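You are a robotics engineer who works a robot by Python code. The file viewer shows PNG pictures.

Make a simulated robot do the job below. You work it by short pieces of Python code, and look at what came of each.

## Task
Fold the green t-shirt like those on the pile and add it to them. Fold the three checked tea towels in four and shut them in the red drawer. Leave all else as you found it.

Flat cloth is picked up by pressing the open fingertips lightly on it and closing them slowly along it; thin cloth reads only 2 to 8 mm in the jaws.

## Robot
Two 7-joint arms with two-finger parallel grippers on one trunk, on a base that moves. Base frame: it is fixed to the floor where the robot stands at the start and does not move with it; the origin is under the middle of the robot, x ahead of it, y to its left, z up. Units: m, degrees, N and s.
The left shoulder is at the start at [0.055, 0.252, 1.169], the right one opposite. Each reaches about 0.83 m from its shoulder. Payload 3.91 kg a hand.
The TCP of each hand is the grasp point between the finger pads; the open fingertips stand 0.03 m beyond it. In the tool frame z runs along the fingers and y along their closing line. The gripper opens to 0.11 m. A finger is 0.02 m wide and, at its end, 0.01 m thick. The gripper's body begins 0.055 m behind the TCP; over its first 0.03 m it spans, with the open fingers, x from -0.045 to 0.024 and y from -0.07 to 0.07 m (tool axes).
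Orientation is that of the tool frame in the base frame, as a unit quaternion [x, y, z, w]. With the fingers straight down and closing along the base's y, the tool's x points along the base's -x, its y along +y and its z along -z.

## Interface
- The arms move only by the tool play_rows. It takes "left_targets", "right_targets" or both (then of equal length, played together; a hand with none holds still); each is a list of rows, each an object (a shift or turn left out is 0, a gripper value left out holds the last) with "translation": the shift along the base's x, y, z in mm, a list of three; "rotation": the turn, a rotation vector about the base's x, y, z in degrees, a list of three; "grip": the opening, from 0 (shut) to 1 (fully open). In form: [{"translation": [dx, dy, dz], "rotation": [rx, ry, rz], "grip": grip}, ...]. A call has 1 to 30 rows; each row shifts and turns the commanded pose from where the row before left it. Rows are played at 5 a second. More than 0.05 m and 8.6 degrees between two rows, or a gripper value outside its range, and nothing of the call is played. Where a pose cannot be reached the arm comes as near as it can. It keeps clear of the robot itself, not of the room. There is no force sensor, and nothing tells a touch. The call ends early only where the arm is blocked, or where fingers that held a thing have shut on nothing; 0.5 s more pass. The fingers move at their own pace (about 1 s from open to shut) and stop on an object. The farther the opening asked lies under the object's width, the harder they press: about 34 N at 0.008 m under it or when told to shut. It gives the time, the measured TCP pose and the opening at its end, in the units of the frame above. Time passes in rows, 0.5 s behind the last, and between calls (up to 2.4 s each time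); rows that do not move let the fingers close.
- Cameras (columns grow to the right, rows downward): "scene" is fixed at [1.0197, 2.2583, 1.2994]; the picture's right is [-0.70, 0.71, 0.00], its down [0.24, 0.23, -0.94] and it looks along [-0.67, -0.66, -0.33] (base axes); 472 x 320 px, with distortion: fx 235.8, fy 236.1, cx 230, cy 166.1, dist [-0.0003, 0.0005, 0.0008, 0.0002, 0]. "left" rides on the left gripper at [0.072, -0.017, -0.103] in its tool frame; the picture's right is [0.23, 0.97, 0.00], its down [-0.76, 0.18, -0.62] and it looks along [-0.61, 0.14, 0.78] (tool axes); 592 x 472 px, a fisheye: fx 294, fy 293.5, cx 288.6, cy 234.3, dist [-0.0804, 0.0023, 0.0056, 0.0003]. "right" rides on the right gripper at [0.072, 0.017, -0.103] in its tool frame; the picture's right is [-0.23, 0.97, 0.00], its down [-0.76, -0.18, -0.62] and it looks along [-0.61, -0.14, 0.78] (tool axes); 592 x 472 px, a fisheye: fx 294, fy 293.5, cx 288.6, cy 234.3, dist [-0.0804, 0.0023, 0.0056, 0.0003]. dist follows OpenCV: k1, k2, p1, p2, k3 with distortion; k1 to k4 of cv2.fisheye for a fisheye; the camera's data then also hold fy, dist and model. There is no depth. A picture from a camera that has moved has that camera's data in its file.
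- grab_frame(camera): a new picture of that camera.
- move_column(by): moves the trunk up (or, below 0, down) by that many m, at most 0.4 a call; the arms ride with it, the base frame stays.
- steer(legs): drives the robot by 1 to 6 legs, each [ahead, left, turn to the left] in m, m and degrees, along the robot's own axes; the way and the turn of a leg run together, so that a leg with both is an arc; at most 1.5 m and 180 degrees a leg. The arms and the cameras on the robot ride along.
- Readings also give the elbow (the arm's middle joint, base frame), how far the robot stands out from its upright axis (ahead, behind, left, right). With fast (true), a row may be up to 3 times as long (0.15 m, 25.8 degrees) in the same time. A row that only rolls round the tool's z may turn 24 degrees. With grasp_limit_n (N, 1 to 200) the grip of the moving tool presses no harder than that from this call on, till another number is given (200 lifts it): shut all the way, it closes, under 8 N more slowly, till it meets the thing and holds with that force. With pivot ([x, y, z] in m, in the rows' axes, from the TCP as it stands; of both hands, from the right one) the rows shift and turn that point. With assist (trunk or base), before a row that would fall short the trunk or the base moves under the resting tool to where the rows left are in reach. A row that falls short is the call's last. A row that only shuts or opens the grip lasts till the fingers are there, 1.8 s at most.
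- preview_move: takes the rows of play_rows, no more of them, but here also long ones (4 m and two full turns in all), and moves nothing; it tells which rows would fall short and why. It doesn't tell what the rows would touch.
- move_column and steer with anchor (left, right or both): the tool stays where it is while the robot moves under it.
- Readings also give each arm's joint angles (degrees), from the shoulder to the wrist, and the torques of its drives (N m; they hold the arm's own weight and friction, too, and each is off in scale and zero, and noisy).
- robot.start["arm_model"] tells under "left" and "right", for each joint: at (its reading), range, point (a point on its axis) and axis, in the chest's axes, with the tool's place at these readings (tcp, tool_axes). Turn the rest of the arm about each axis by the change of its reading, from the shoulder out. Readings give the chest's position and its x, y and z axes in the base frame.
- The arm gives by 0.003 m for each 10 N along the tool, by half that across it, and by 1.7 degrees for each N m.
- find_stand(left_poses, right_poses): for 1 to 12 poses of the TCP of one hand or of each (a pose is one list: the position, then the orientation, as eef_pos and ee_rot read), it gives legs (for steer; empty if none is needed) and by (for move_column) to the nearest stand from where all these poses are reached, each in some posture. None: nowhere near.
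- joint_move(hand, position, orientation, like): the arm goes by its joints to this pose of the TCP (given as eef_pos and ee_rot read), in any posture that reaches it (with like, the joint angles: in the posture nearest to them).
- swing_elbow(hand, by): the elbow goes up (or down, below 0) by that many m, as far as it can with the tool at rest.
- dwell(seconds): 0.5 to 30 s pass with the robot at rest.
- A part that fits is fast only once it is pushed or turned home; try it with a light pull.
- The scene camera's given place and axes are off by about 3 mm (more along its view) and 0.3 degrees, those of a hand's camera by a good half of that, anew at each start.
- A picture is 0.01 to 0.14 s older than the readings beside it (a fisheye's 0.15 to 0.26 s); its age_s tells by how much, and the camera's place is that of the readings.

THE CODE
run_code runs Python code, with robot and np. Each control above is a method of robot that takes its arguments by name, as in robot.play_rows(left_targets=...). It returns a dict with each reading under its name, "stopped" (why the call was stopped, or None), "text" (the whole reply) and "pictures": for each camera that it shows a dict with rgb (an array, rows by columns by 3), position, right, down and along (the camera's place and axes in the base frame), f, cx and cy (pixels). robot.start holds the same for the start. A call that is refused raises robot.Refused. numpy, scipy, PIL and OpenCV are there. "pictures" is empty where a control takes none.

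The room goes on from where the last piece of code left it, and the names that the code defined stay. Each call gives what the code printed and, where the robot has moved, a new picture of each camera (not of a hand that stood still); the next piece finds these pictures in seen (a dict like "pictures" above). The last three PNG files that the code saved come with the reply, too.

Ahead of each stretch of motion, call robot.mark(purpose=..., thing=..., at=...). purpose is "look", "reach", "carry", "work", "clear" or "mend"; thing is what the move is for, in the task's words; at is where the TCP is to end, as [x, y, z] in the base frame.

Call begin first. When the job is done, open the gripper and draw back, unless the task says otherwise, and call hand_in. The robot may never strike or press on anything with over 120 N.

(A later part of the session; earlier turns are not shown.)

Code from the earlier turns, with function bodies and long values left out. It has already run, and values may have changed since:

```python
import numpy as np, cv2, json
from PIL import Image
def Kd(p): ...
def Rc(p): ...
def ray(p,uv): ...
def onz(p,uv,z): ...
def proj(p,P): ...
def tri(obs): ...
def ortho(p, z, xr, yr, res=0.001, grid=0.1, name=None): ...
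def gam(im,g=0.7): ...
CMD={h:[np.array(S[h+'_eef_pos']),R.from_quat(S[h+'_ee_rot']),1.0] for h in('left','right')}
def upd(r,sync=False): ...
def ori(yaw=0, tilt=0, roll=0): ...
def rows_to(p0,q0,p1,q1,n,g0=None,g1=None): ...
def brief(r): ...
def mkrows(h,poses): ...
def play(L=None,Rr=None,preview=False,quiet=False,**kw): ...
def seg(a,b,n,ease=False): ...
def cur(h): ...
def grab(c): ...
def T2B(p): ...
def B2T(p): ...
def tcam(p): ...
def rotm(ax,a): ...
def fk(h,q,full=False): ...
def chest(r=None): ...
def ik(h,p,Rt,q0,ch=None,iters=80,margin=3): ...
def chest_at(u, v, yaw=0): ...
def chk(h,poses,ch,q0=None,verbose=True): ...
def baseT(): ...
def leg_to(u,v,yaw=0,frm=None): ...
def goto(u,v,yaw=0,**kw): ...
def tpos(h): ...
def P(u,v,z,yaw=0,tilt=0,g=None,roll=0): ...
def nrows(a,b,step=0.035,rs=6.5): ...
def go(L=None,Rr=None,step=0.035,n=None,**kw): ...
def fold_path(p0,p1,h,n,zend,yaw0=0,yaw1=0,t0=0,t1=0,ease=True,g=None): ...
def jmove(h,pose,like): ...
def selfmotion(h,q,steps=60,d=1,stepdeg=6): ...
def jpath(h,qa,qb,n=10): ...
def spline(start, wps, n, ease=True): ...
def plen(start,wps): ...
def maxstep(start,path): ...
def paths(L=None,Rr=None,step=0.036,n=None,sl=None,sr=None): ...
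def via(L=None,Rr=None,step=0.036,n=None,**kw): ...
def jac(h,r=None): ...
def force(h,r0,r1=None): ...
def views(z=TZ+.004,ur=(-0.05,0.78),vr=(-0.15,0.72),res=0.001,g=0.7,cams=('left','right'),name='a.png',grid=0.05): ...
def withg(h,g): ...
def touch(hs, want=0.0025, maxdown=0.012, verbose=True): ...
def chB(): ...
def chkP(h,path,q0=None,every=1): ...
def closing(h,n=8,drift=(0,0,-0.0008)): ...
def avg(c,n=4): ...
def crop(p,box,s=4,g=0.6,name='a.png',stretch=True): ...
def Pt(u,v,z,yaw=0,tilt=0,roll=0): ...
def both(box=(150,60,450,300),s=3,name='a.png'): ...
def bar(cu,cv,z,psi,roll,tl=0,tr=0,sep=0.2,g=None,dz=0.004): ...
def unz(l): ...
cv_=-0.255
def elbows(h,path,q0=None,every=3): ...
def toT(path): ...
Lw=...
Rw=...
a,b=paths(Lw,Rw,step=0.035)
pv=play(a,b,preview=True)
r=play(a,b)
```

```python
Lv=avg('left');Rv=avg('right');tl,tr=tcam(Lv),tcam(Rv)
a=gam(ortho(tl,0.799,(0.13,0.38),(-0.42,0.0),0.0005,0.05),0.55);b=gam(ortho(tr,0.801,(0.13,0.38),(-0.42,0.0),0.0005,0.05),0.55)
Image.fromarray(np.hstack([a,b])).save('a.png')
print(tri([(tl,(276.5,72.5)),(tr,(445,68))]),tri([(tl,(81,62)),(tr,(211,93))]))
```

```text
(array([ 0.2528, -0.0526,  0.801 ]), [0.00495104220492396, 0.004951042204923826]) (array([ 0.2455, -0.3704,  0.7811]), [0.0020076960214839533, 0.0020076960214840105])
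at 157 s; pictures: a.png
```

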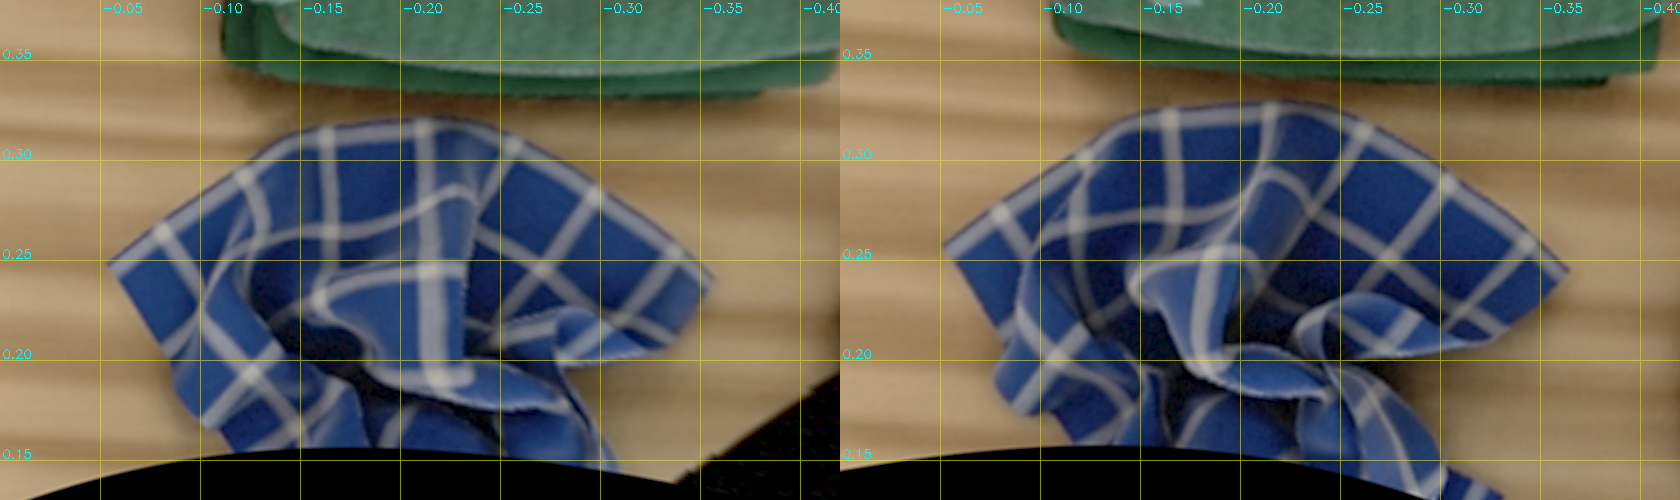

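```python
def tipoff(q,w):
    pts=np.array([[x,s*y,0.03] for x in(-0.01,0.01) for s in(-1,1) for y in(w/2,w/2+0.01)])
    return q.apply(pts)
for nm,z,q,w in(('L hem',0.8303,ori(0,18,5),0.065),('R hem',0.8349,ori(0,6,5),0.065),('L crease',0.8323,ori(0,10,10),0.056),('R crease',0.8376,ori(0,6,10),0.056),('L sleeve(2ply)',0.831,ori(15,-8),0.05),('R corner(2ply)',0.8335,ori(0,15),0.05),('L far',0.8249,ori(-20,45),0.05),('R far',0.835,ori(0,20),0.05)):
    print(nm,round(z+tipoff(q,w)[:,2].min(),4))
ZS={'left':0.7955,'right':0.8005}
def tipP(h,uv,zlow,yaw,tilt,roll,w):
    # pose whose fingertip centre is over uv and whose lowest fingertip corner is at zlow
    q=ori(yaw,tilt,roll); c=q.apply([0,0,0.03]); lo=tipoff(q,w)[:,2].min()
    return P(uv[0]-c[0],uv[1]-c[1],zlow-lo,yaw,tilt,w,roll)
def edgeplan(h,E,nrm,yaw_hint,depth=0.028,gap=0.006,r0=3,r1=10,tilt=0,zs=None,hover=0.03):
    nrm=np.array(nrm,float);nrm/=np.linalg.norm(nrm); E=np.array(E,float)
    yaw=np.degrees(np.arctan2(-nrm[0],nrm[1])); sg=1
    while yaw-yaw_hint>90: yaw-=180; sg=-sg
    while yaw-yaw_hint<-90: yaw+=180; sg=-sg
    w=depth+gap; c0=E+nrm*(depth-gap)/2; c1=E+nrm*(depth-0.008)
    zs=ZS[h] if zs is None else zs
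    return dict(h=h,yaw=yaw,sg=sg,w=w,c0=c0,c1=c1,r0=r0,r1=r1,tilt=tilt,zs=zs,
        hover=tipP(h,c0,zs+hover,yaw,tilt,sg*r0,w),down=tipP(h,c0,zs-0.003,yaw,tilt,sg*r0,w))
def edgeclose(pl,n=7):
    h=pl['h']; dz=CMD[h][0][2]-pl['down'][0][2]; out=[]
    for i in range(1,n+1):
        s=i/n; w=pl['w']*(1-s)
        p=tipP(h,pl['c0']+(pl['c1']-pl['c0'])*s,pl['zs']-0.003+dz,pl['yaw'],pl['tilt'],pl['sg']*(pl['r0']+(pl['r1']-pl['r0'])*s**1.5),max(w,0.003))
        out.append((p[0],p[1],w/0.11))
    return out+[out[-1]]
A=np.array([0.248,-0.053]);eA=np.array([0.574,-0.819]);nA=np.array([-0.819,-0.574])
B=np.array([0.245,-0.365]);eB=np.array([0.617,0.787]);nB=np.array([-0.787,0.617])
pL=edgeplan('left',A+0.015*eA,nA,-60,hover=0.035);pR=edgeplan('right',B+0.015*eB,nB,60,hover=0.035)
print(pL['yaw'],pL['sg'],pR['yaw'],pR['sg'])
Lw=[P(*pL['c0'],0.94,pL['yaw']*0.8,0,0.045),pL['hover']];Rw=[P(*pR['c0'],0.94,pR['yaw']*0.8,0,0.045),pR['hover']]
a,b=paths(Lw,Rw); elbows('right',b,every=4); pv=play(a,b,preview=True)
if 'every row' in pv['text']:
    robot.mark(purpose='reach',thing='blue tea towel, two corners',at=pL['down'][0].tolist())
    r0=play(a,b); print(B2T(r0['right_elbow']))
    Lv=avg('left',2);Rv=avg('right',2);tl,tr=tcam(Lv),tcam(Rv)
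    a=gam(ortho(tl,0.797,(0.18,0.34),(-0.16,0.0),0.00025,0.02),0.55);b=gam(ortho(tr,0.802,(0.18,0.34),(-0.42,-0.26),0.00025,0.02),0.55)
    Image.fromarray(np.hstack([a,b])).save('a.png')
```

```text
L hem 0.7951
R hem 0.8004
L crease 0.7949
R crease 0.8006
L sleeve(2ply) 0.7999
R corner(2ply) 0.8019
L far 0.7966
R far 0.8034
-54.97512672045865 -1 51.9039146312511 1
right 1 [ 0.275 -0.281  1.057] [118.  32. -83.  96.  95. -99.  61.] 0.2mm elbow [ 0.118 -0.542  1.197]
right 5 [ 0.25  -0.335  0.996] [112.  43. -85. 107.  90. -94.  36.] 0.0mm elbow [ 0.086 -0.595  1.165]
right 9 [ 0.246 -0.347  0.889] [102.  45. -90. 104.  82. -83.  11.] 0.0mm elbow [ 0.075 -0.602  1.117]
right 10 [ 0.247 -0.347  0.867] [100.  44. -91. 102.  81. -81.   7.] 0.0mm elbow [ 0.075 -0.599  1.107]
PREVIEW every row is in reach
t=159.4 stopped=None base=[0.3166, -0.2468, -12.6] chest=[0.354, -0.2542, 1.177]
 left p=[ 0.8015 -0.2851  0.8618] w=0.0345 q=[97.7, 22.9, -89.1, 93.5, 78.0, -84.7, 15.9] elbow=[0.7481, 0.019, 1.0831] err=[-0.5  1.2 -0.1]
 right p=[ 0.7386 -0.556   0.8667] w=0.0342 q=[99.5, 44.0, -90.9, 102.6, 80.7, -81.8, 7.2] elbow=[0.5171, -0.7639, 1.106] err=[-1.  -0.1 -0.2]
[ 0.0751 -0.5989  1.106 ]
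at 159 s; pictures: scene, right, left, a.png
```

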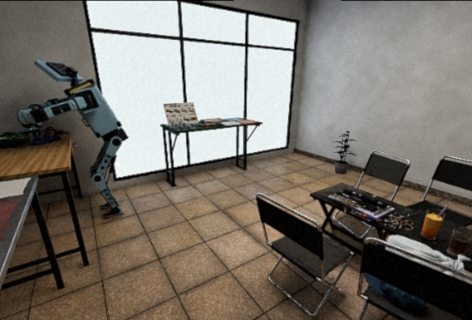

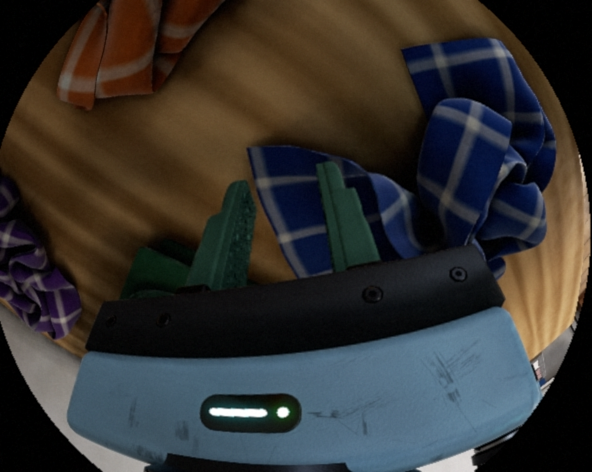

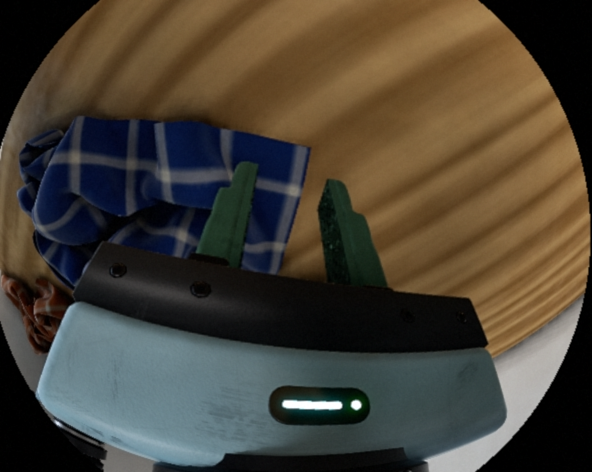

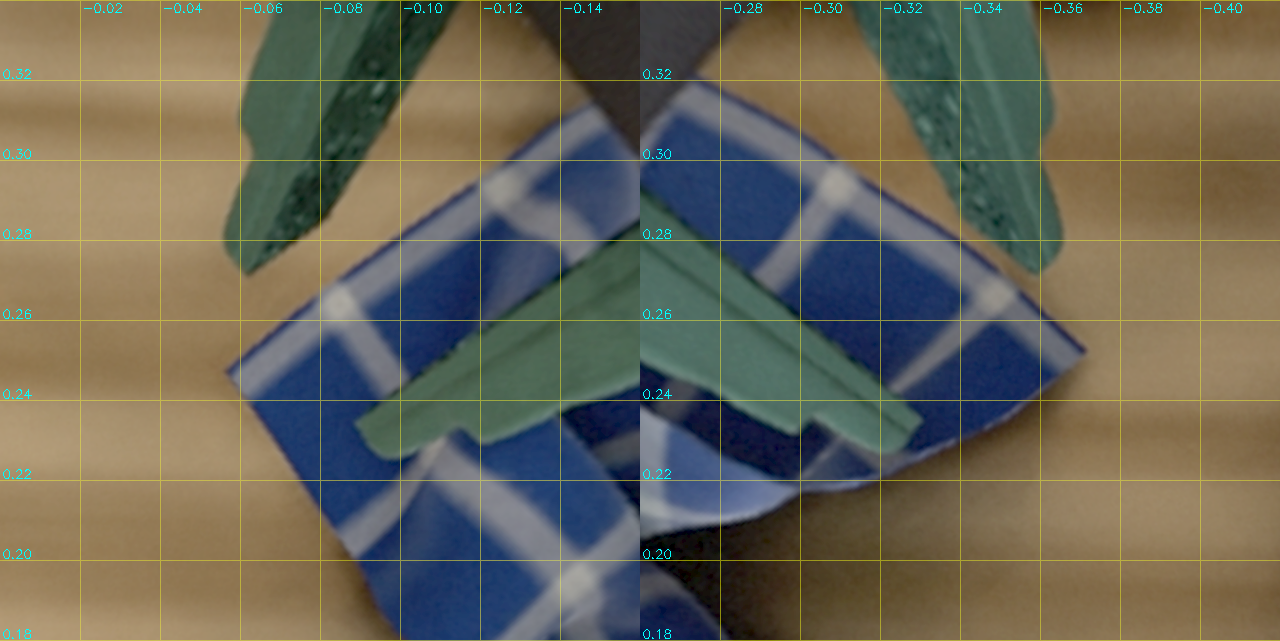

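```python
def do_pinch(pL=None,pR=None,n=4,want=0.0025):
    via([pL['down']] if pL else None,[pR['down']] if pR else None,n=n,quiet=True)
    touch([p['h'] for p in(pL,pR) if p],want=want)
    return play(edgeclose(pL) if pL else None,edgeclose(pR) if pR else None)
A=np.array([0.247,-0.056]);B=np.array([0.251,-0.370])
pL=edgeplan('left',A+0.015*eA,nA,-60,depth=0.026);pR=edgeplan('right',B+0.017*eB,nB,60,depth=0.026)
r=do_pinch(pL,pR); both()
```

```text
{'left': (0.8273, np.float64(3.5)), 'right': (0.8326, np.float64(3.8))}
t=162.6 stopped=None base=[0.3166, -0.2468, -12.6] chest=[0.3533, -0.2544, 1.1769]
 left p=[ 0.798  -0.2904  0.8272] w=0.0000 q=[92.9, 21.8, -87.8, 87.2, 80.9, -81.8, 9.9] elbow=[0.7409, 0.015, 1.0581] err=[ 0.8 -0.1  3.2]
 right p=[ 0.7458 -0.5604  0.8328] w=0.0024 q=[96.1, 42.5, -91.0, 94.5, 85.3, -78.2, -0.3] elbow=[0.519, -0.7582, 1.089] err=[ 2.  -2.2  3.8]
at 163 s; pictures: scene, right, left, a.png
```

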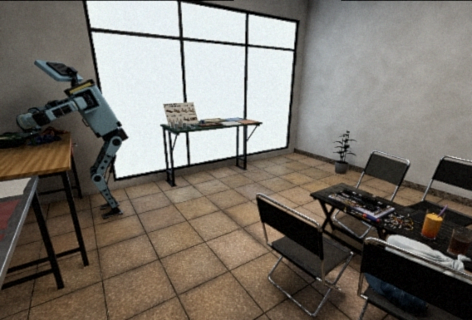

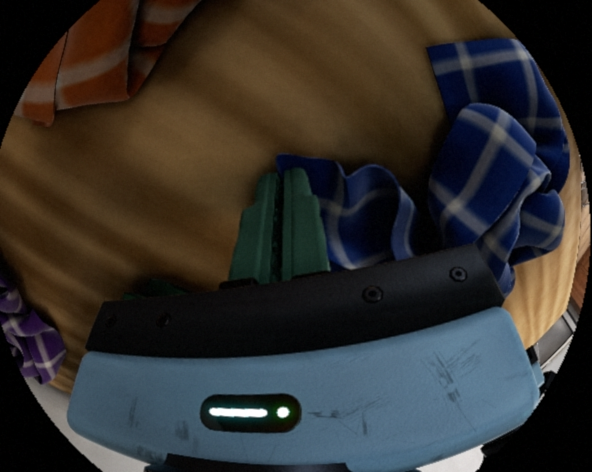

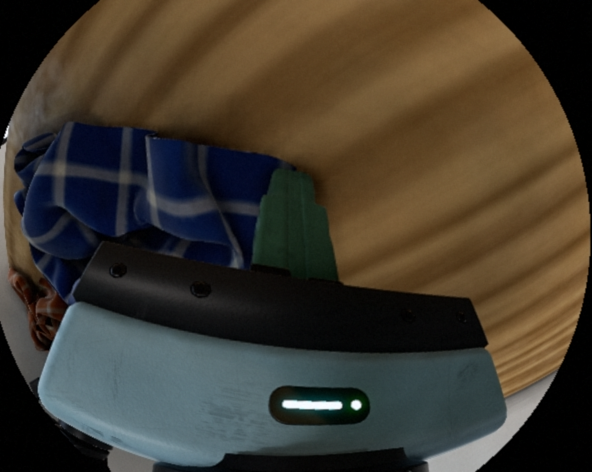

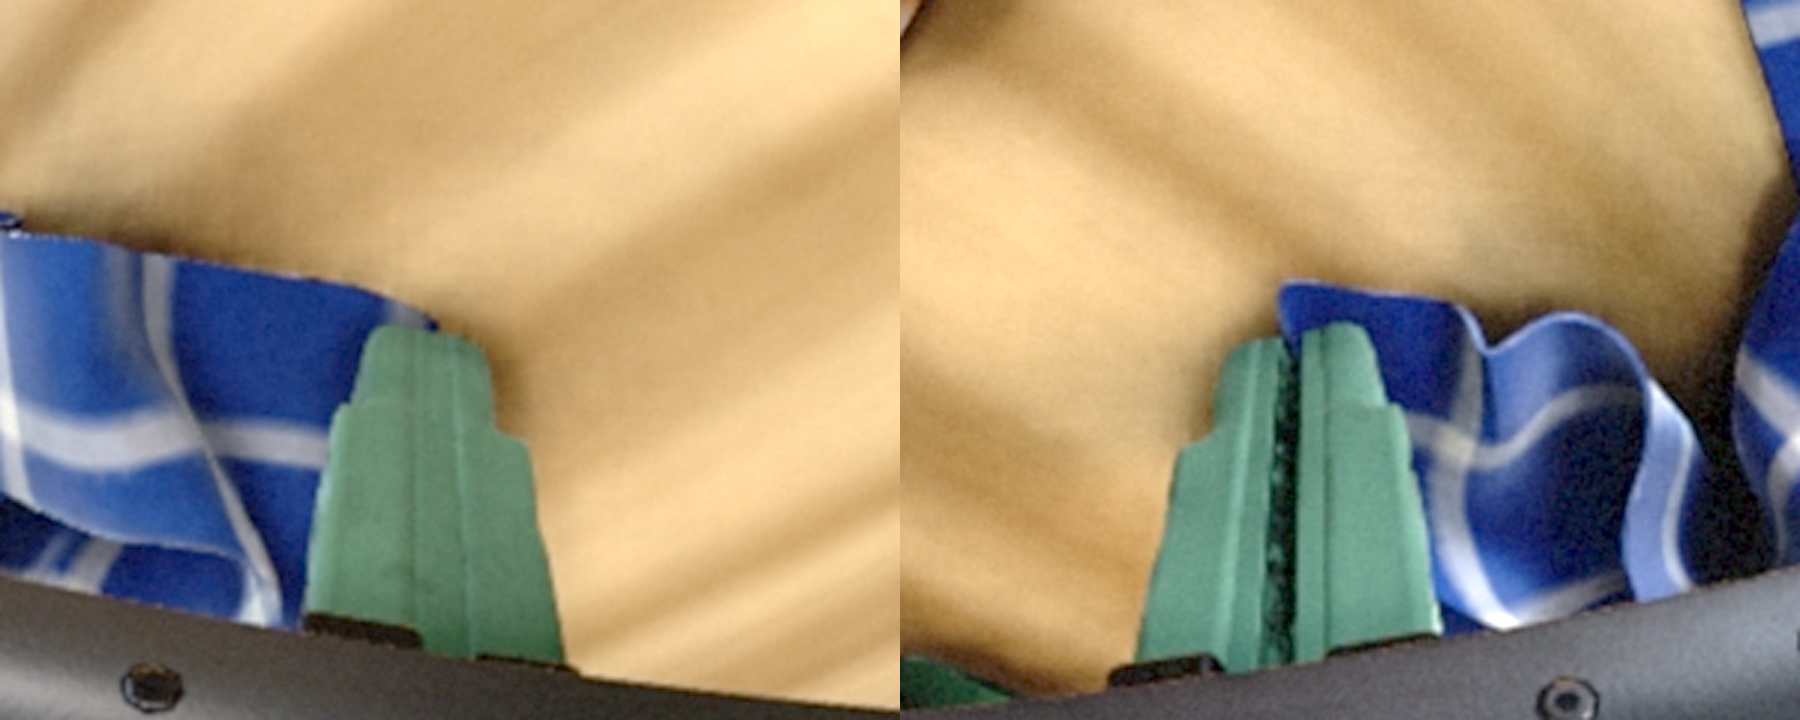

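```python
robot.mark(purpose='mend',thing='blue tea towel, left corner',at=pL['down'][0].tolist())
c=A+0.015*eA+0.04*nA
r=via([tipP('left',A+0.015*eA+0.022*nA,0.812,pL['yaw'],0,-5,0.01),tipP('left',c,0.828,pL['yaw'],0,0,0.034)],None,n=4,quiet=True)
def closeup(h,c,z,half=0.08,res=0.00025,name='a.png',n=2,g=0.55):
    p=tcam(avg(h,n)); im=gam(ortho(p,z,(c[0]-half,c[0]+half),(c[1]-half,c[1]+half),res,0.02),g)
    if name: Image.fromarray(im).save(name)
    return im
im=closeup('left',(0.23,-0.09),0.797)
```

```text
at 164 s; pictures: scene, left, a.png
```

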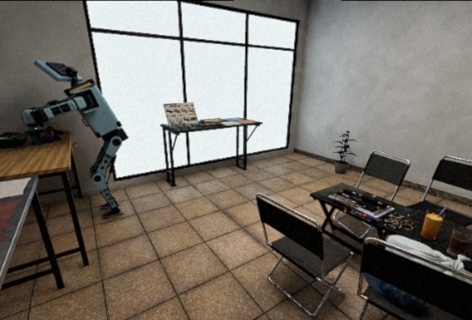

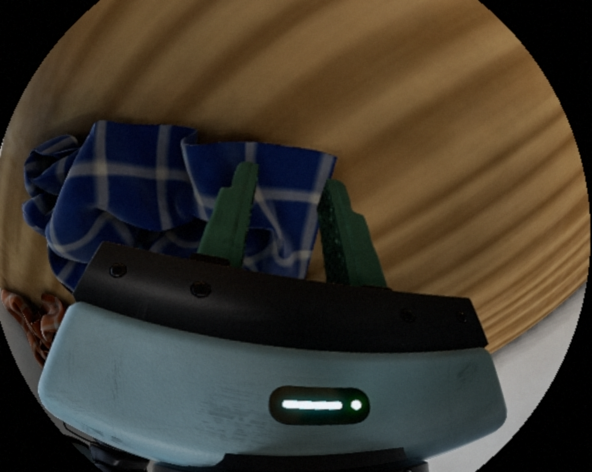

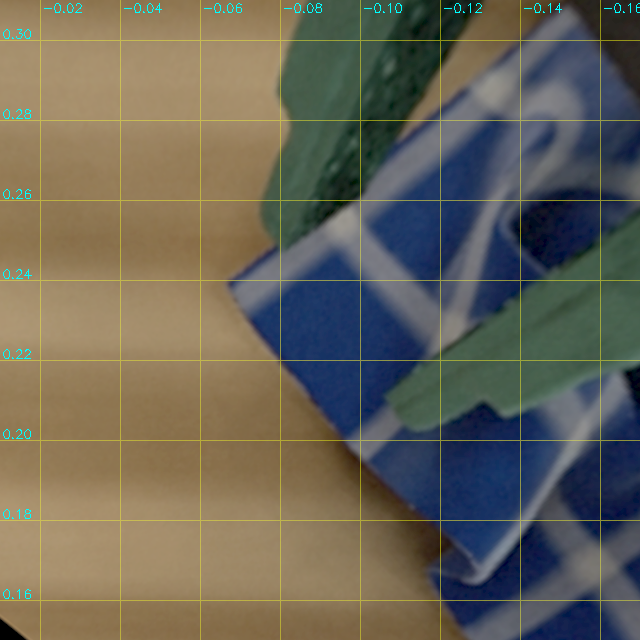

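```python
def ridgeplan(h,c,yaw,w=0.032,tilt=0,zs=None,hover=0.03,drift=(0,0),roll=0):
    zs=ZS[h]+0.001 if zs is None else zs; c=np.array(c,float)
    return dict(h=h,yaw=yaw,sg=1,w=w,c0=c,c1=c+np.array(drift),r0=roll,r1=roll,tilt=tilt,zs=zs,
        hover=tipP(h,c,zs+hover,yaw,tilt,roll,w),down=tipP(h,c,zs-0.003,yaw,tilt,roll,w))
A=np.array([0.239,-0.067]);eA=np.array([0.62,-0.785]);nA=np.array([-0.785,-0.62])
pL=ridgeplan('left',A+0.014*eA+0.023*nA,-52)
r=do_pinch(pL,None,n=3); crop(avg('left',2),(150,60,450,300),3)
```

```text
{'left': (0.8279, np.float64(4.4))}
t=168.3 stopped=None base=[0.3166, -0.2468, -12.6] chest=[0.3534, -0.2545, 1.1763]
 left p=[ 0.778  -0.3038  0.828 ] w=0.0024 q=[94.7, 19.4, -91.8, 94.1, 71.7, -83.2, 23.9] elbow=[0.7441, -0.0001, 1.0631] err=[-0.5 -0.7  4.5]
 right p=[ 0.7453 -0.5599  0.8329] w=0.0024 q=[96.2, 42.5, -91.0, 94.6, 85.3, -78.2, -0.3] elbow=[0.519, -0.7582, 1.089] err=[ 1.5 -1.7  3.9]
at 168 s; pictures: scene, left, a.png
```

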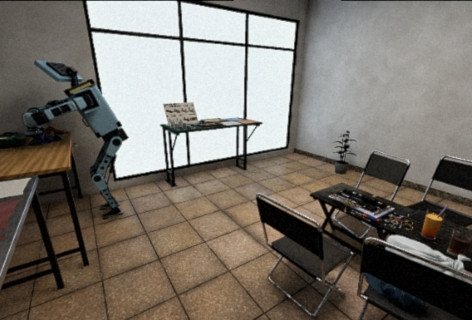

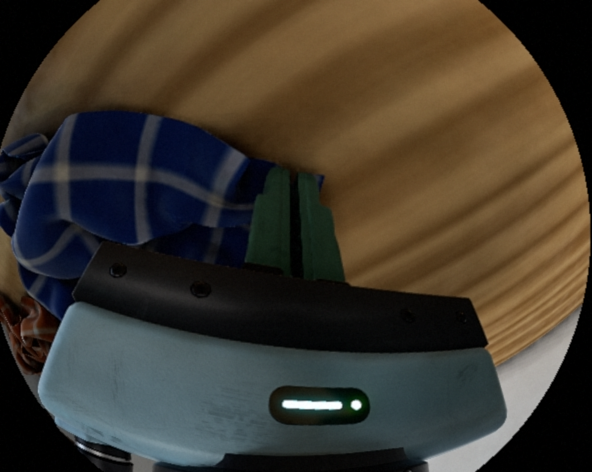

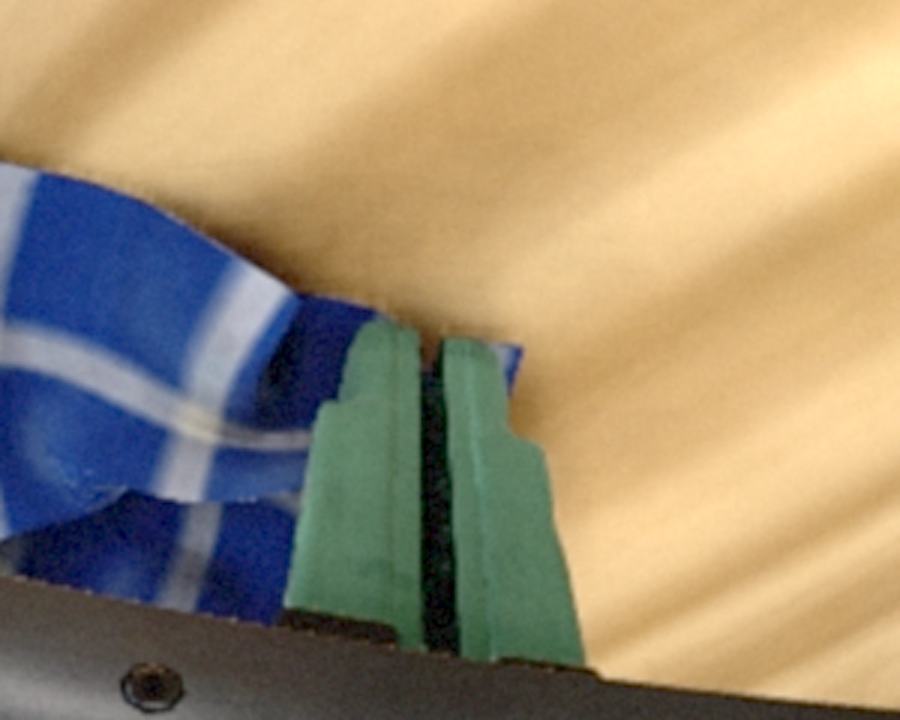

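```python
def hang(cu,cv,z,lean=0,sep=0.322,g=None,yawin=0):
    # both hands on an edge that runs along v, jaws closing along u, cameras outboard
    return P(cu,cv+sep/2,z,-90+yawin,0,g,lean),P(cu,cv-sep/2,z+0.004,90-yawin,0,g,-lean)
W=[hang(0.235,-0.20,0.92,0,0.30,yawin=25),hang(0.22,-0.17,1.08,10,0.315,yawin=5),hang(0.20,-0.14,1.33,35,0.322)]
Lw,Rw=unz(W); a,b=paths(Lw,Rw); elbows('right',b,every=4);elbows('left',a,every=8); pv=play(a,b,preview=True)
if 'every row' in pv['text']:
    robot.mark(purpose='carry',thing='blue tea towel',at=Lw[-1][0].tolist())
    r=play(a,b); print(B2T(r['right_elbow']))
    s_=avg('scene',6); crop(s_,(0,40,140,200),6,0.6)
```

```text
right 1 [ 0.247 -0.35   0.849] [ 98.  44. -91.  98.  85. -80.  -0.] 0.0mm elbow [ 0.074 -0.597  1.097]
right 5 [ 0.23  -0.345  0.978] [111.  47. -87. 114.  86. -91.  -5.] 0.0mm elbow [ 0.07  -0.613  1.16 ]
right 9 [ 0.215 -0.32   1.143] [ 128.   44.  -77.  118.   94. -101.  -12.] 0.0mm elbow [ 0.072 -0.6    1.239]
right 13 [ 0.203 -0.305  1.288] [ 142.   38.  -70.  111.   96. -108.  -16.] 0.0mm elbow [ 0.06  -0.575  1.311]
right 15 [ 0.2   -0.301  1.334] [ 147.   36.  -69.  107.   95. -110.  -19.] 0.0mm elbow [ 0.054 -0.565  1.334]
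left 1 [ 0.232 -0.083  0.842] [ 96.  21. -91.  96.  73. -84.  21.] 0.0mm elbow [0.129 0.206 1.072]
left 9 [ 0.215 -0.003  1.135] [ 125.   36.  -75.  116.   92. -103.   -6.] 0.0mm elbow [0.104 0.284 1.231]
left 15 [0.2   0.021 1.33 ] [ 144.   35.  -65.  108.   93. -112.  -17.] 0.0mm elbow [0.066 0.283 1.324]
PREVIEW every row is in reach
t=171.9 stopped=None base=[0.3166, -0.2468, -12.6] chest=[0.3544, -0.2547, 1.1759]
 left p=[ 0.7741 -0.1863  1.3304] w=0.0024 q=[152.5, 37.4, -76.0, 107.9, 98.2, -104.6, -18.1] elbow=[0.677, 0.1149, 1.351] err=[-0.2 -0.2  0.4]
 right p=[ 0.7031 -0.5009  1.3344] w=0.0021 q=[152.7, 37.9, -75.8, 107.3, 98.5, -104.9, -19.3] elbow=[0.4841, -0.7279, 1.351] err=[-0.9 -0.5  0.4]
[ 0.035 -0.571  1.351]
at 172 s; pictures: scene, right, left, a.png
```

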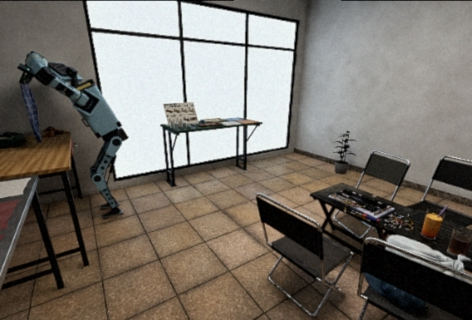

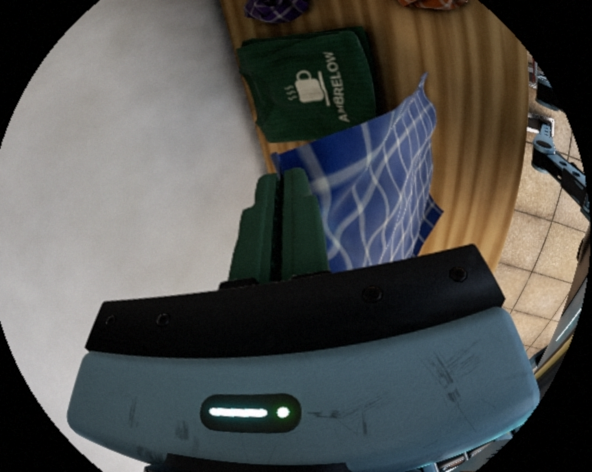

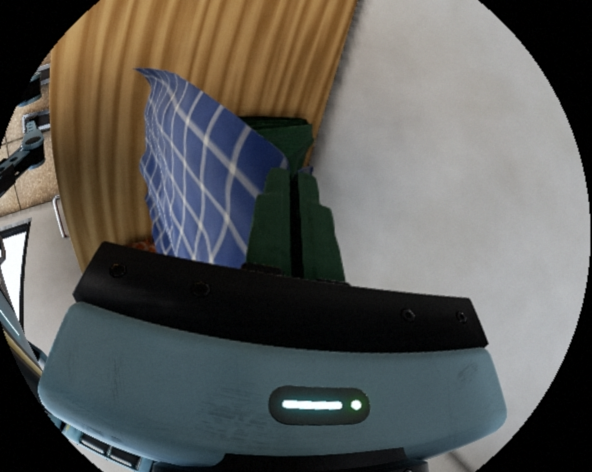

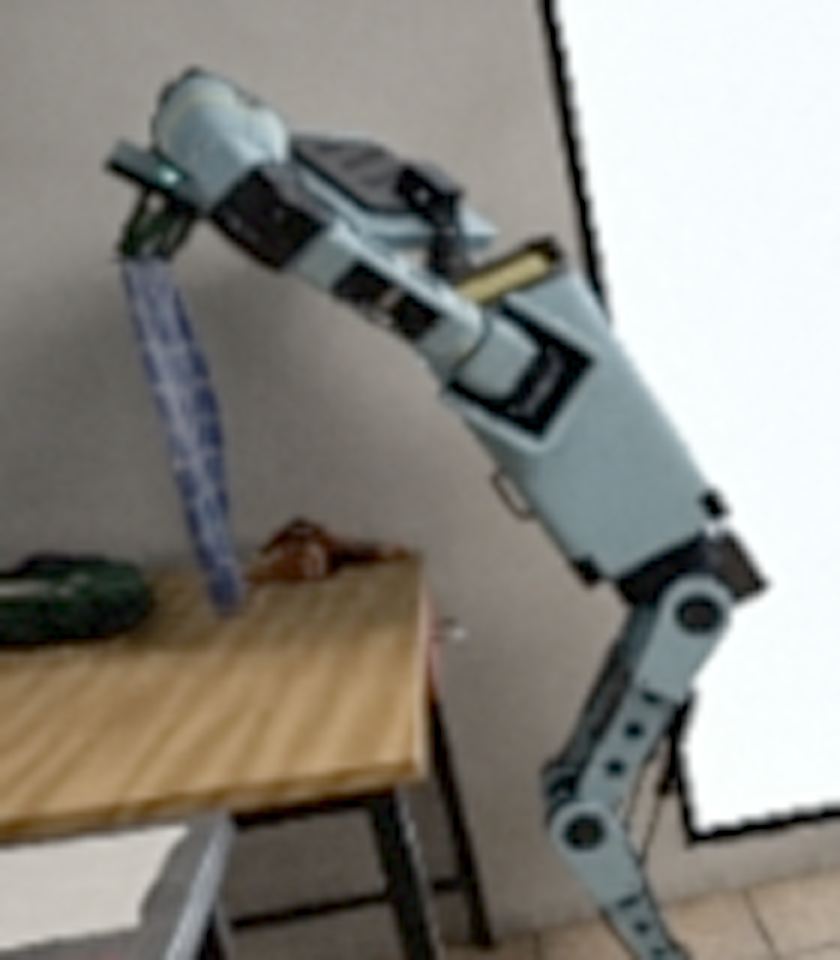

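```python
Lv=avg('left');Rv=avg('right');tl,tr=tcam(Lv),tcam(Rv)
print(tri([(tl,(134,69)),(tr,(442,212))]))
print(onz(tr,(426,72),0.85),onz(tl,(134,69),0.85))
a=gam(ortho(tr,0.85,(0.28,0.76),(-0.48,-0.05),0.0006,0.05),0.55);Image.fromarray(a).save('a.png')
# stand for the two folds
QL=np.array([100,20,-85,70,80,-85,60.]);QR=np.array([90,35,-75,110,70,-95,70.])
for bu in(-0.24,-0.28):
  for dv in(0.0,0.03):
    ch=chest_at(bu,dv,0); print('base',bu,dv)
    chk('left',[Pt(0.285,-0.155,0.83,0,10,0),Pt(0.285,0.155,0.84,0,5,-30)],ch,QL)
    chk('right',[Pt(0.075,-0.155,0.83,0,0,0),Pt(0.075,0.155,0.84,0,10,-30)],ch,QR)
```

```text
(array([0.1866, 0.0234, 0.8556]), [0.0015562176737856136, 0.0015562176737857042])
[[ 0.2208 -0.2919  0.85  ]] [[0.1857 0.0227 0.85  ]]
base -0.24 0.0
left [ 0.285 -0.155  0.83 ] [ 96. -20. -93.  45.  67. -77.  68.] e=0.0mm 0.0deg elbow [0.11 0.11 1.08]
left [0.285 0.155 0.84 ] [ 87.  44. -81.  94.  88. -56.  45.] e=0.0mm 0.0deg elbow [0.05 0.46 1.06]
right [ 0.075 -0.155  0.83 ] [ 78.  44. -83. 133.  58. -94.  86.] e=0.1mm 0.0deg elbow [ 0.03 -0.46  1.02]
right [0.075 0.155 0.84 ] [  89.  -20.  -98.   81.   62. -112.   99.] e=34.3mm 6.7deg elbow [ 0.09 -0.11  1.04]
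base -0.24 0.03
left [ 0.285 -0.155  0.83 ] [ 94. -20. -90.  47.  62. -76.  70.] e=16.9mm 2.8deg elbow [0.1  0.14 1.07]
left [0.285 0.155 0.84 ] [ 85.  40. -77.  94.  84. -59.  49.] e=0.0mm 0.0deg elbow [0.06 0.47 1.04]
right [ 0.075 -0.155  0.83 ] [ 77.  50. -82. 134.  59. -91.  82.] e=0.2mm 0.0deg elbow [ 0.01 -0.46  1.03]
right [0.075 0.155 0.84 ] [  91.  -20. -101.   81.   67. -112.  101.] e=17.1mm 3.5deg elbow [ 0.09 -0.08  1.05]
base -0.28 0.0
left [ 0.285 -0.155  0.83 ] [ 96. -20. -90.  39.  65. -74.  62.] e=13.7mm 2.3deg elbow [0.07 0.11 1.08]
left [0.285 0.155 0.84 ] [ 86.  39. -76.  83.  90. -60.  38.] e=0.0mm 0.0deg elbow [0.03 0.44 1.05]
right [ 0.075 -0.155  0.83 ] [ 80.  42. -81. 126.  61. -92.  81.] e=0.0mm 0.0deg elbow [-0.   -0.45  1.02]
right [0.075 0.155 0.84 ] [  88.  -20.  -95.   75.   58. -112.   92.] e=32.8mm 6.1deg elbow [ 0.05 -0.11  1.04]
base -0.28 0.03
left [ 0.285 -0.155  0.83 ] [ 98. -20. -96.  41.  71. -70.  66.] e=33.1mm 4.4deg elbow [0.07 0.14 1.08]
left [0.285 0.155 0.84 ] [ 92.  36. -85.  83.  92. -55.  42.] e=0.2mm 0.0deg elbow [0.04 0.45 1.06]
right [ 0.075 -0.155  0.83 ] [ 79.  48. -80. 127.  62. -90.  77.] e=0.0mm 0.0deg elbow [-0.02 -0.45  1.03]
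right [0.075 0.155 0.84 ] [  91.  -20.  -99.   75.   63. -112.   94.] e=14.7mm 2.9deg elbow [ 0.05 -0.08  1.05]
at 175 s; pictures: a.png
```

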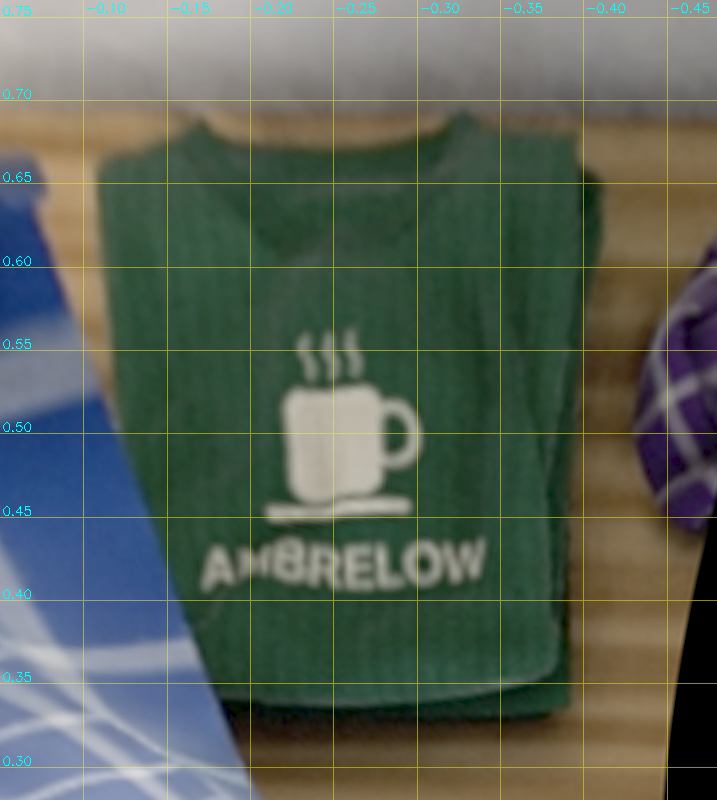

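```python
robot.mark(purpose='carry',thing='blue tea towel',at=T2B([-0.05,0.61,1.15]).tolist())
r=goto(-0.46,0.45,0)
cvl=0.45
Lw,Rw=unz([hang(-0.045,cvl,1.27,28),hang(-0.05,cvl,1.16,15)])
pv=via(Lw,Rw,preview=True)
if 'every row' in pv['text']:
    r=via(Lw,Rw)
    robot.mark(purpose='work',thing='blue tea towel, draw it over the table edge',at=T2B([0.33,0.61,1.1]).tolist())
    r=goto(-0.285,0.45,0)
    Lw,Rw=unz([hang(0.24,cvl,1.13,5),hang(0.33,cvl,1.10,0)])
    pv=via(Lw,Rw,preview=True)
    if 'every row' in pv['text']:
        r=via(Lw,Rw,step=0.025)
        V=views(ur=(-0.05,0.5),vr=(0.15,0.75),z=0.799,g=0.6)
```

```text
t=180.1 stopped=None base=[0.2311, 0.3756, -12.9] chest=[0.2681, 0.3698, 1.1761]
 left p=[0.6884 0.4359 1.3301] w=0.0024 q=[152.4, 37.4, -76.0, 107.9, 98.1, -104.6, -18.1] elbow=[0.593, 0.737, 1.35] err=[0. 0. 0.]
 right p=[0.6154 0.1222 1.3345] w=0.0021 q=[152.7, 37.9, -75.8, 107.6, 98.2, -104.8, -19.2] elbow=[0.3959, -0.105, 1.351] err=[0. 0. 0.]
baseT [-0.4526  0.4507 -0.3   ]
PREVIEW every row is in reach
t=181.6 stopped=None base=[0.2311, 0.3755, -12.9] chest=[0.2681, 0.3693, 1.1763]
 left p=[0.659  0.4437 1.1598] w=0.0024 q=[137.7, 43.0, -82.7, 123.6, 103.1, -97.5, -7.6] elbow=[0.6221, 0.7569, 1.28] err=[ 0.  -0.5 -0.2]
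 right p=[0.5888 0.1305 1.1628] w=0.0024 q=[137.8, 42.7, -82.5, 122.9, 103.2, -97.8, -8.8] elbow=[0.417, -0.1331, 1.2809] err=[ 0.1  0.6 -1.2]
t=183.6 stopped=None base=[0.395, 0.3379, -12.8] chest=[0.4289, 0.333, 1.1764]
 left p=[0.8194 0.4096 1.1604] w=0.0024 q=[137.7, 42.9, -82.6, 123.5, 103.1, -97.5, -7.6] elbow=[0.781, 0.7223, 1.2801] err=[0. 0. 0.]
 right p=[0.7511 0.0958 1.1639] w=0.0024 q=[137.9, 42.8, -82.5, 122.8, 103.2, -97.9, -8.9] elbow=[0.581, -0.169, 1.281] err=[0. 0. 0.]
baseT [-0.2844  0.4497 -0.2   ]
PREVIEW every row is in reach
t=185.9 stopped=None base=[0.3953, 0.3378, -12.8] chest=[0.4296, 0.333, 1.1761]
 left p=[1.0304 0.3613 1.1   ] w=0.0024 q=[125.4, 20.2, -89.1, 61.2, 97.3, -99.5, -48.4] elbow=[0.8301, 0.5901, 1.2349] err=[0.6 0.  0. ]
 right p=[0.9605 0.0466 1.103 ] w=0.0021 q=[125.7, 20.2, -89.1, 60.6, 97.4, -100.1, -48.9] elbow=[0.6811, -0.0709, 1.2362] err=[ 0.9 -0.5 -1. ]
at 186 s; pictures: scene, right, left, a.png
```

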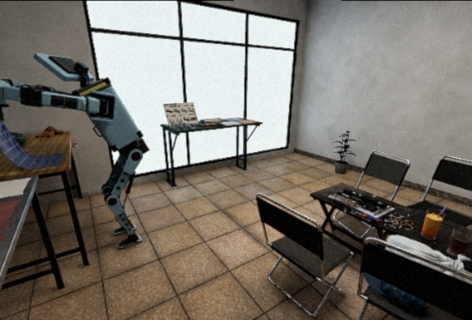

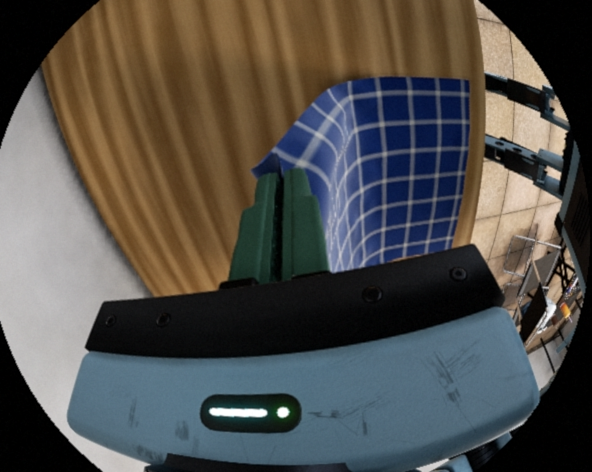

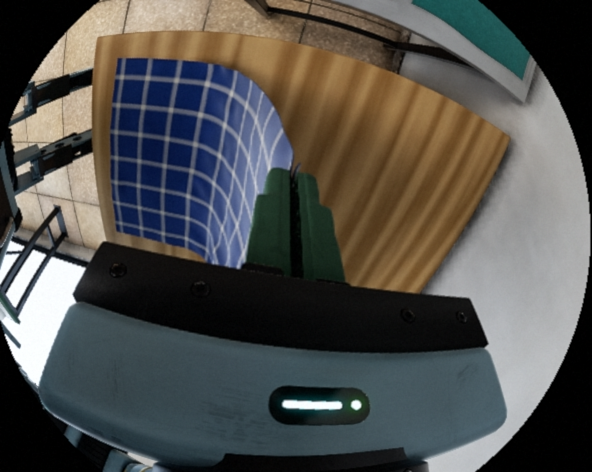

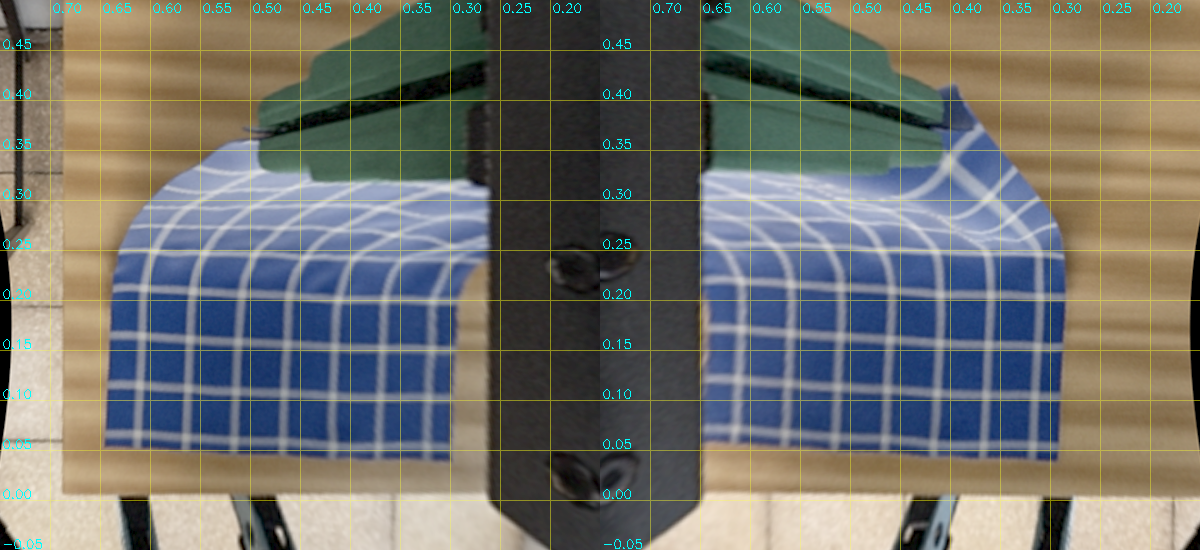

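```python
robot.mark(purpose='work',thing='blue tea towel, first fold',at=T2B([0.075,0.63,0.84]).tolist())
W=[hang(0.35,0.452,1.0,8),hang(0.27,0.458,0.975,18),hang(0.13,0.467,0.895,35)]
Lw,Rw=unz(W); pv=via(Lw,Rw,preview=True)
if 'every row' in pv['text']:
    r=via(Lw,Rw,step=0.025)
    V=views(ur=(-0.02,0.38),vr=(0.22,0.72),z=0.80,g=0.6,res=0.0007)
```

```text
PREVIEW every row is in reach
t=189.1 stopped=None base=[0.3952, 0.3378, -12.8] chest=[0.429, 0.3331, 1.177]
 left p=[0.8384 0.4215 0.895 ] w=0.0024 q=[105.6, 47.1, -108.5, 137.5, 32.8, -81.9, 9.9] elbow=[0.7901, 0.7401, 1.1259] err=[ 0. -0.  0.]
 right p=[0.7684 0.1073 0.8998] w=0.0024 q=[106.5, 40.3, -108.0, 135.8, 35.3, -85.3, 13.5] elbow=[0.612, -0.1652, 1.127] err=[0.3 0.  0.8]
at 189 s; pictures: scene, right, left, a.png
```

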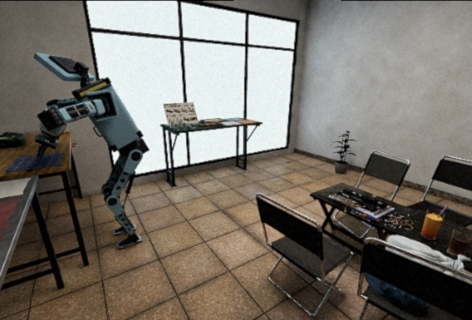

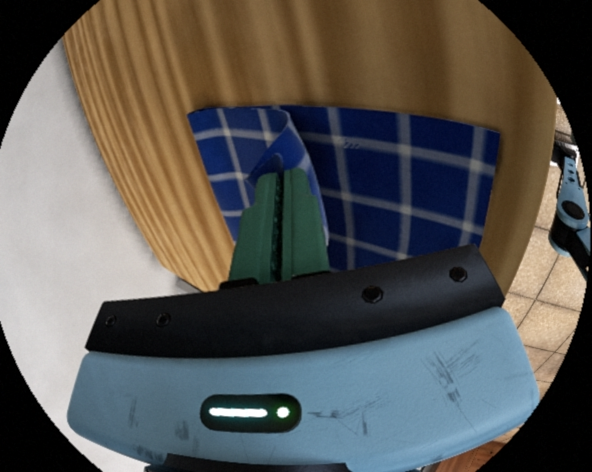

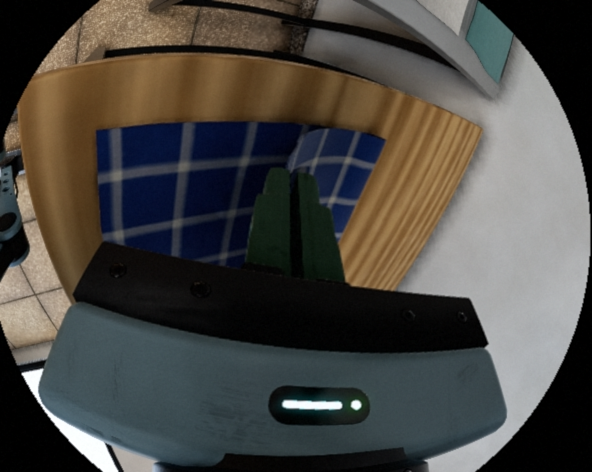

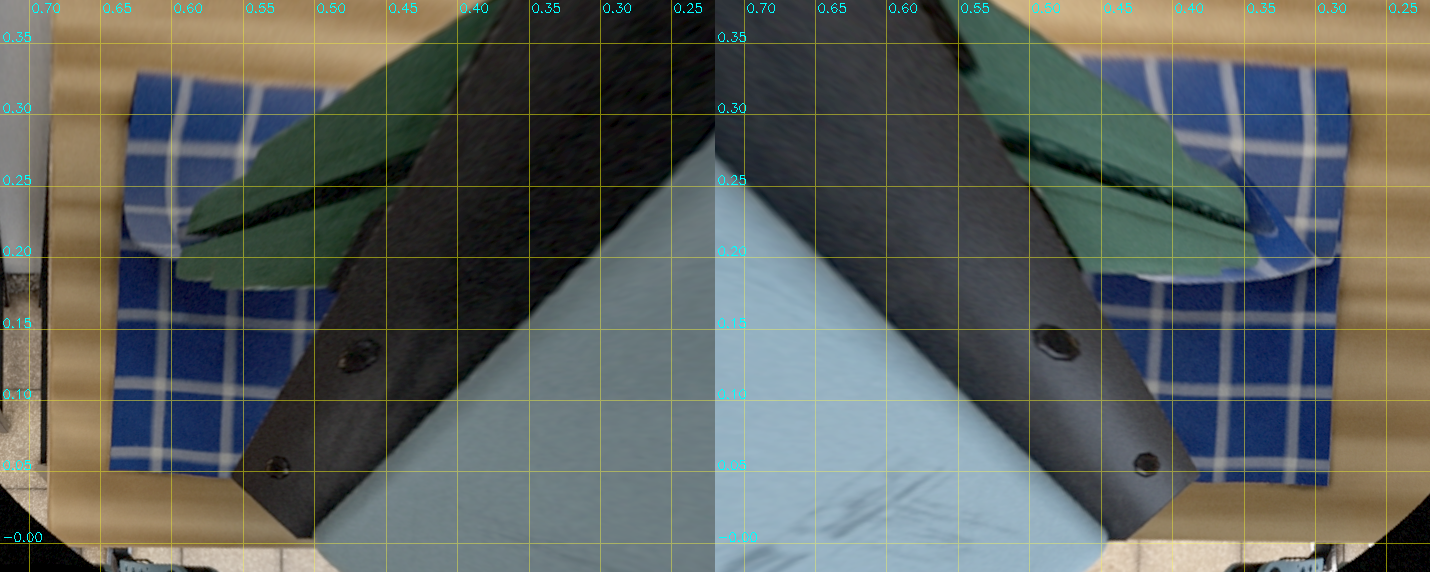

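```python
def tipY(h,uv,zlow,lean,w=0.003,g=None,yawin=0):
    p=tipP(h,uv,zlow,(-90+yawin) if h=='left' else (90-yawin),0,lean if h=='left' else -lean,w); return (p[0],p[1],None if g is None else g/0.11)
Lw=[tipY('left',(0.112,0.629),0.83,40),tipY('left',(0.090,0.629),0.804,42)]
Rw=[tipY('right',(0.098,0.307),0.835,40),tipY('right',(0.075,0.307),0.809,42)]
pv=via(Lw,Rw,preview=True)
if 'every row' in pv['text']:
    r=via(Lw,Rw,step=0.02)
    both()
```

```text
PREVIEW every row is in reach
t=191.0 stopped=None base=[0.3952, 0.3378, -12.8] chest=[0.4296, 0.3329, 1.1761]
 left p=[0.7808 0.4351 0.8344] w=0.0024 q=[93.7, 44.3, -119.4, 141.2, 6.6, -90.5, 20.5] elbow=[0.78, 0.7309, 1.067] err=[ 0.8 -0.5  0.4]
 right p=[0.6957 0.1246 0.8394] w=0.0024 q=[94.3, 35.6, -120.4, 141.6, 9.1, -97.5, 25.9] elbow=[0.6128, -0.1428, 1.0591] err=[ 0.6 -0.   0.4]
at 191 s; pictures: scene, right, left, a.png
```

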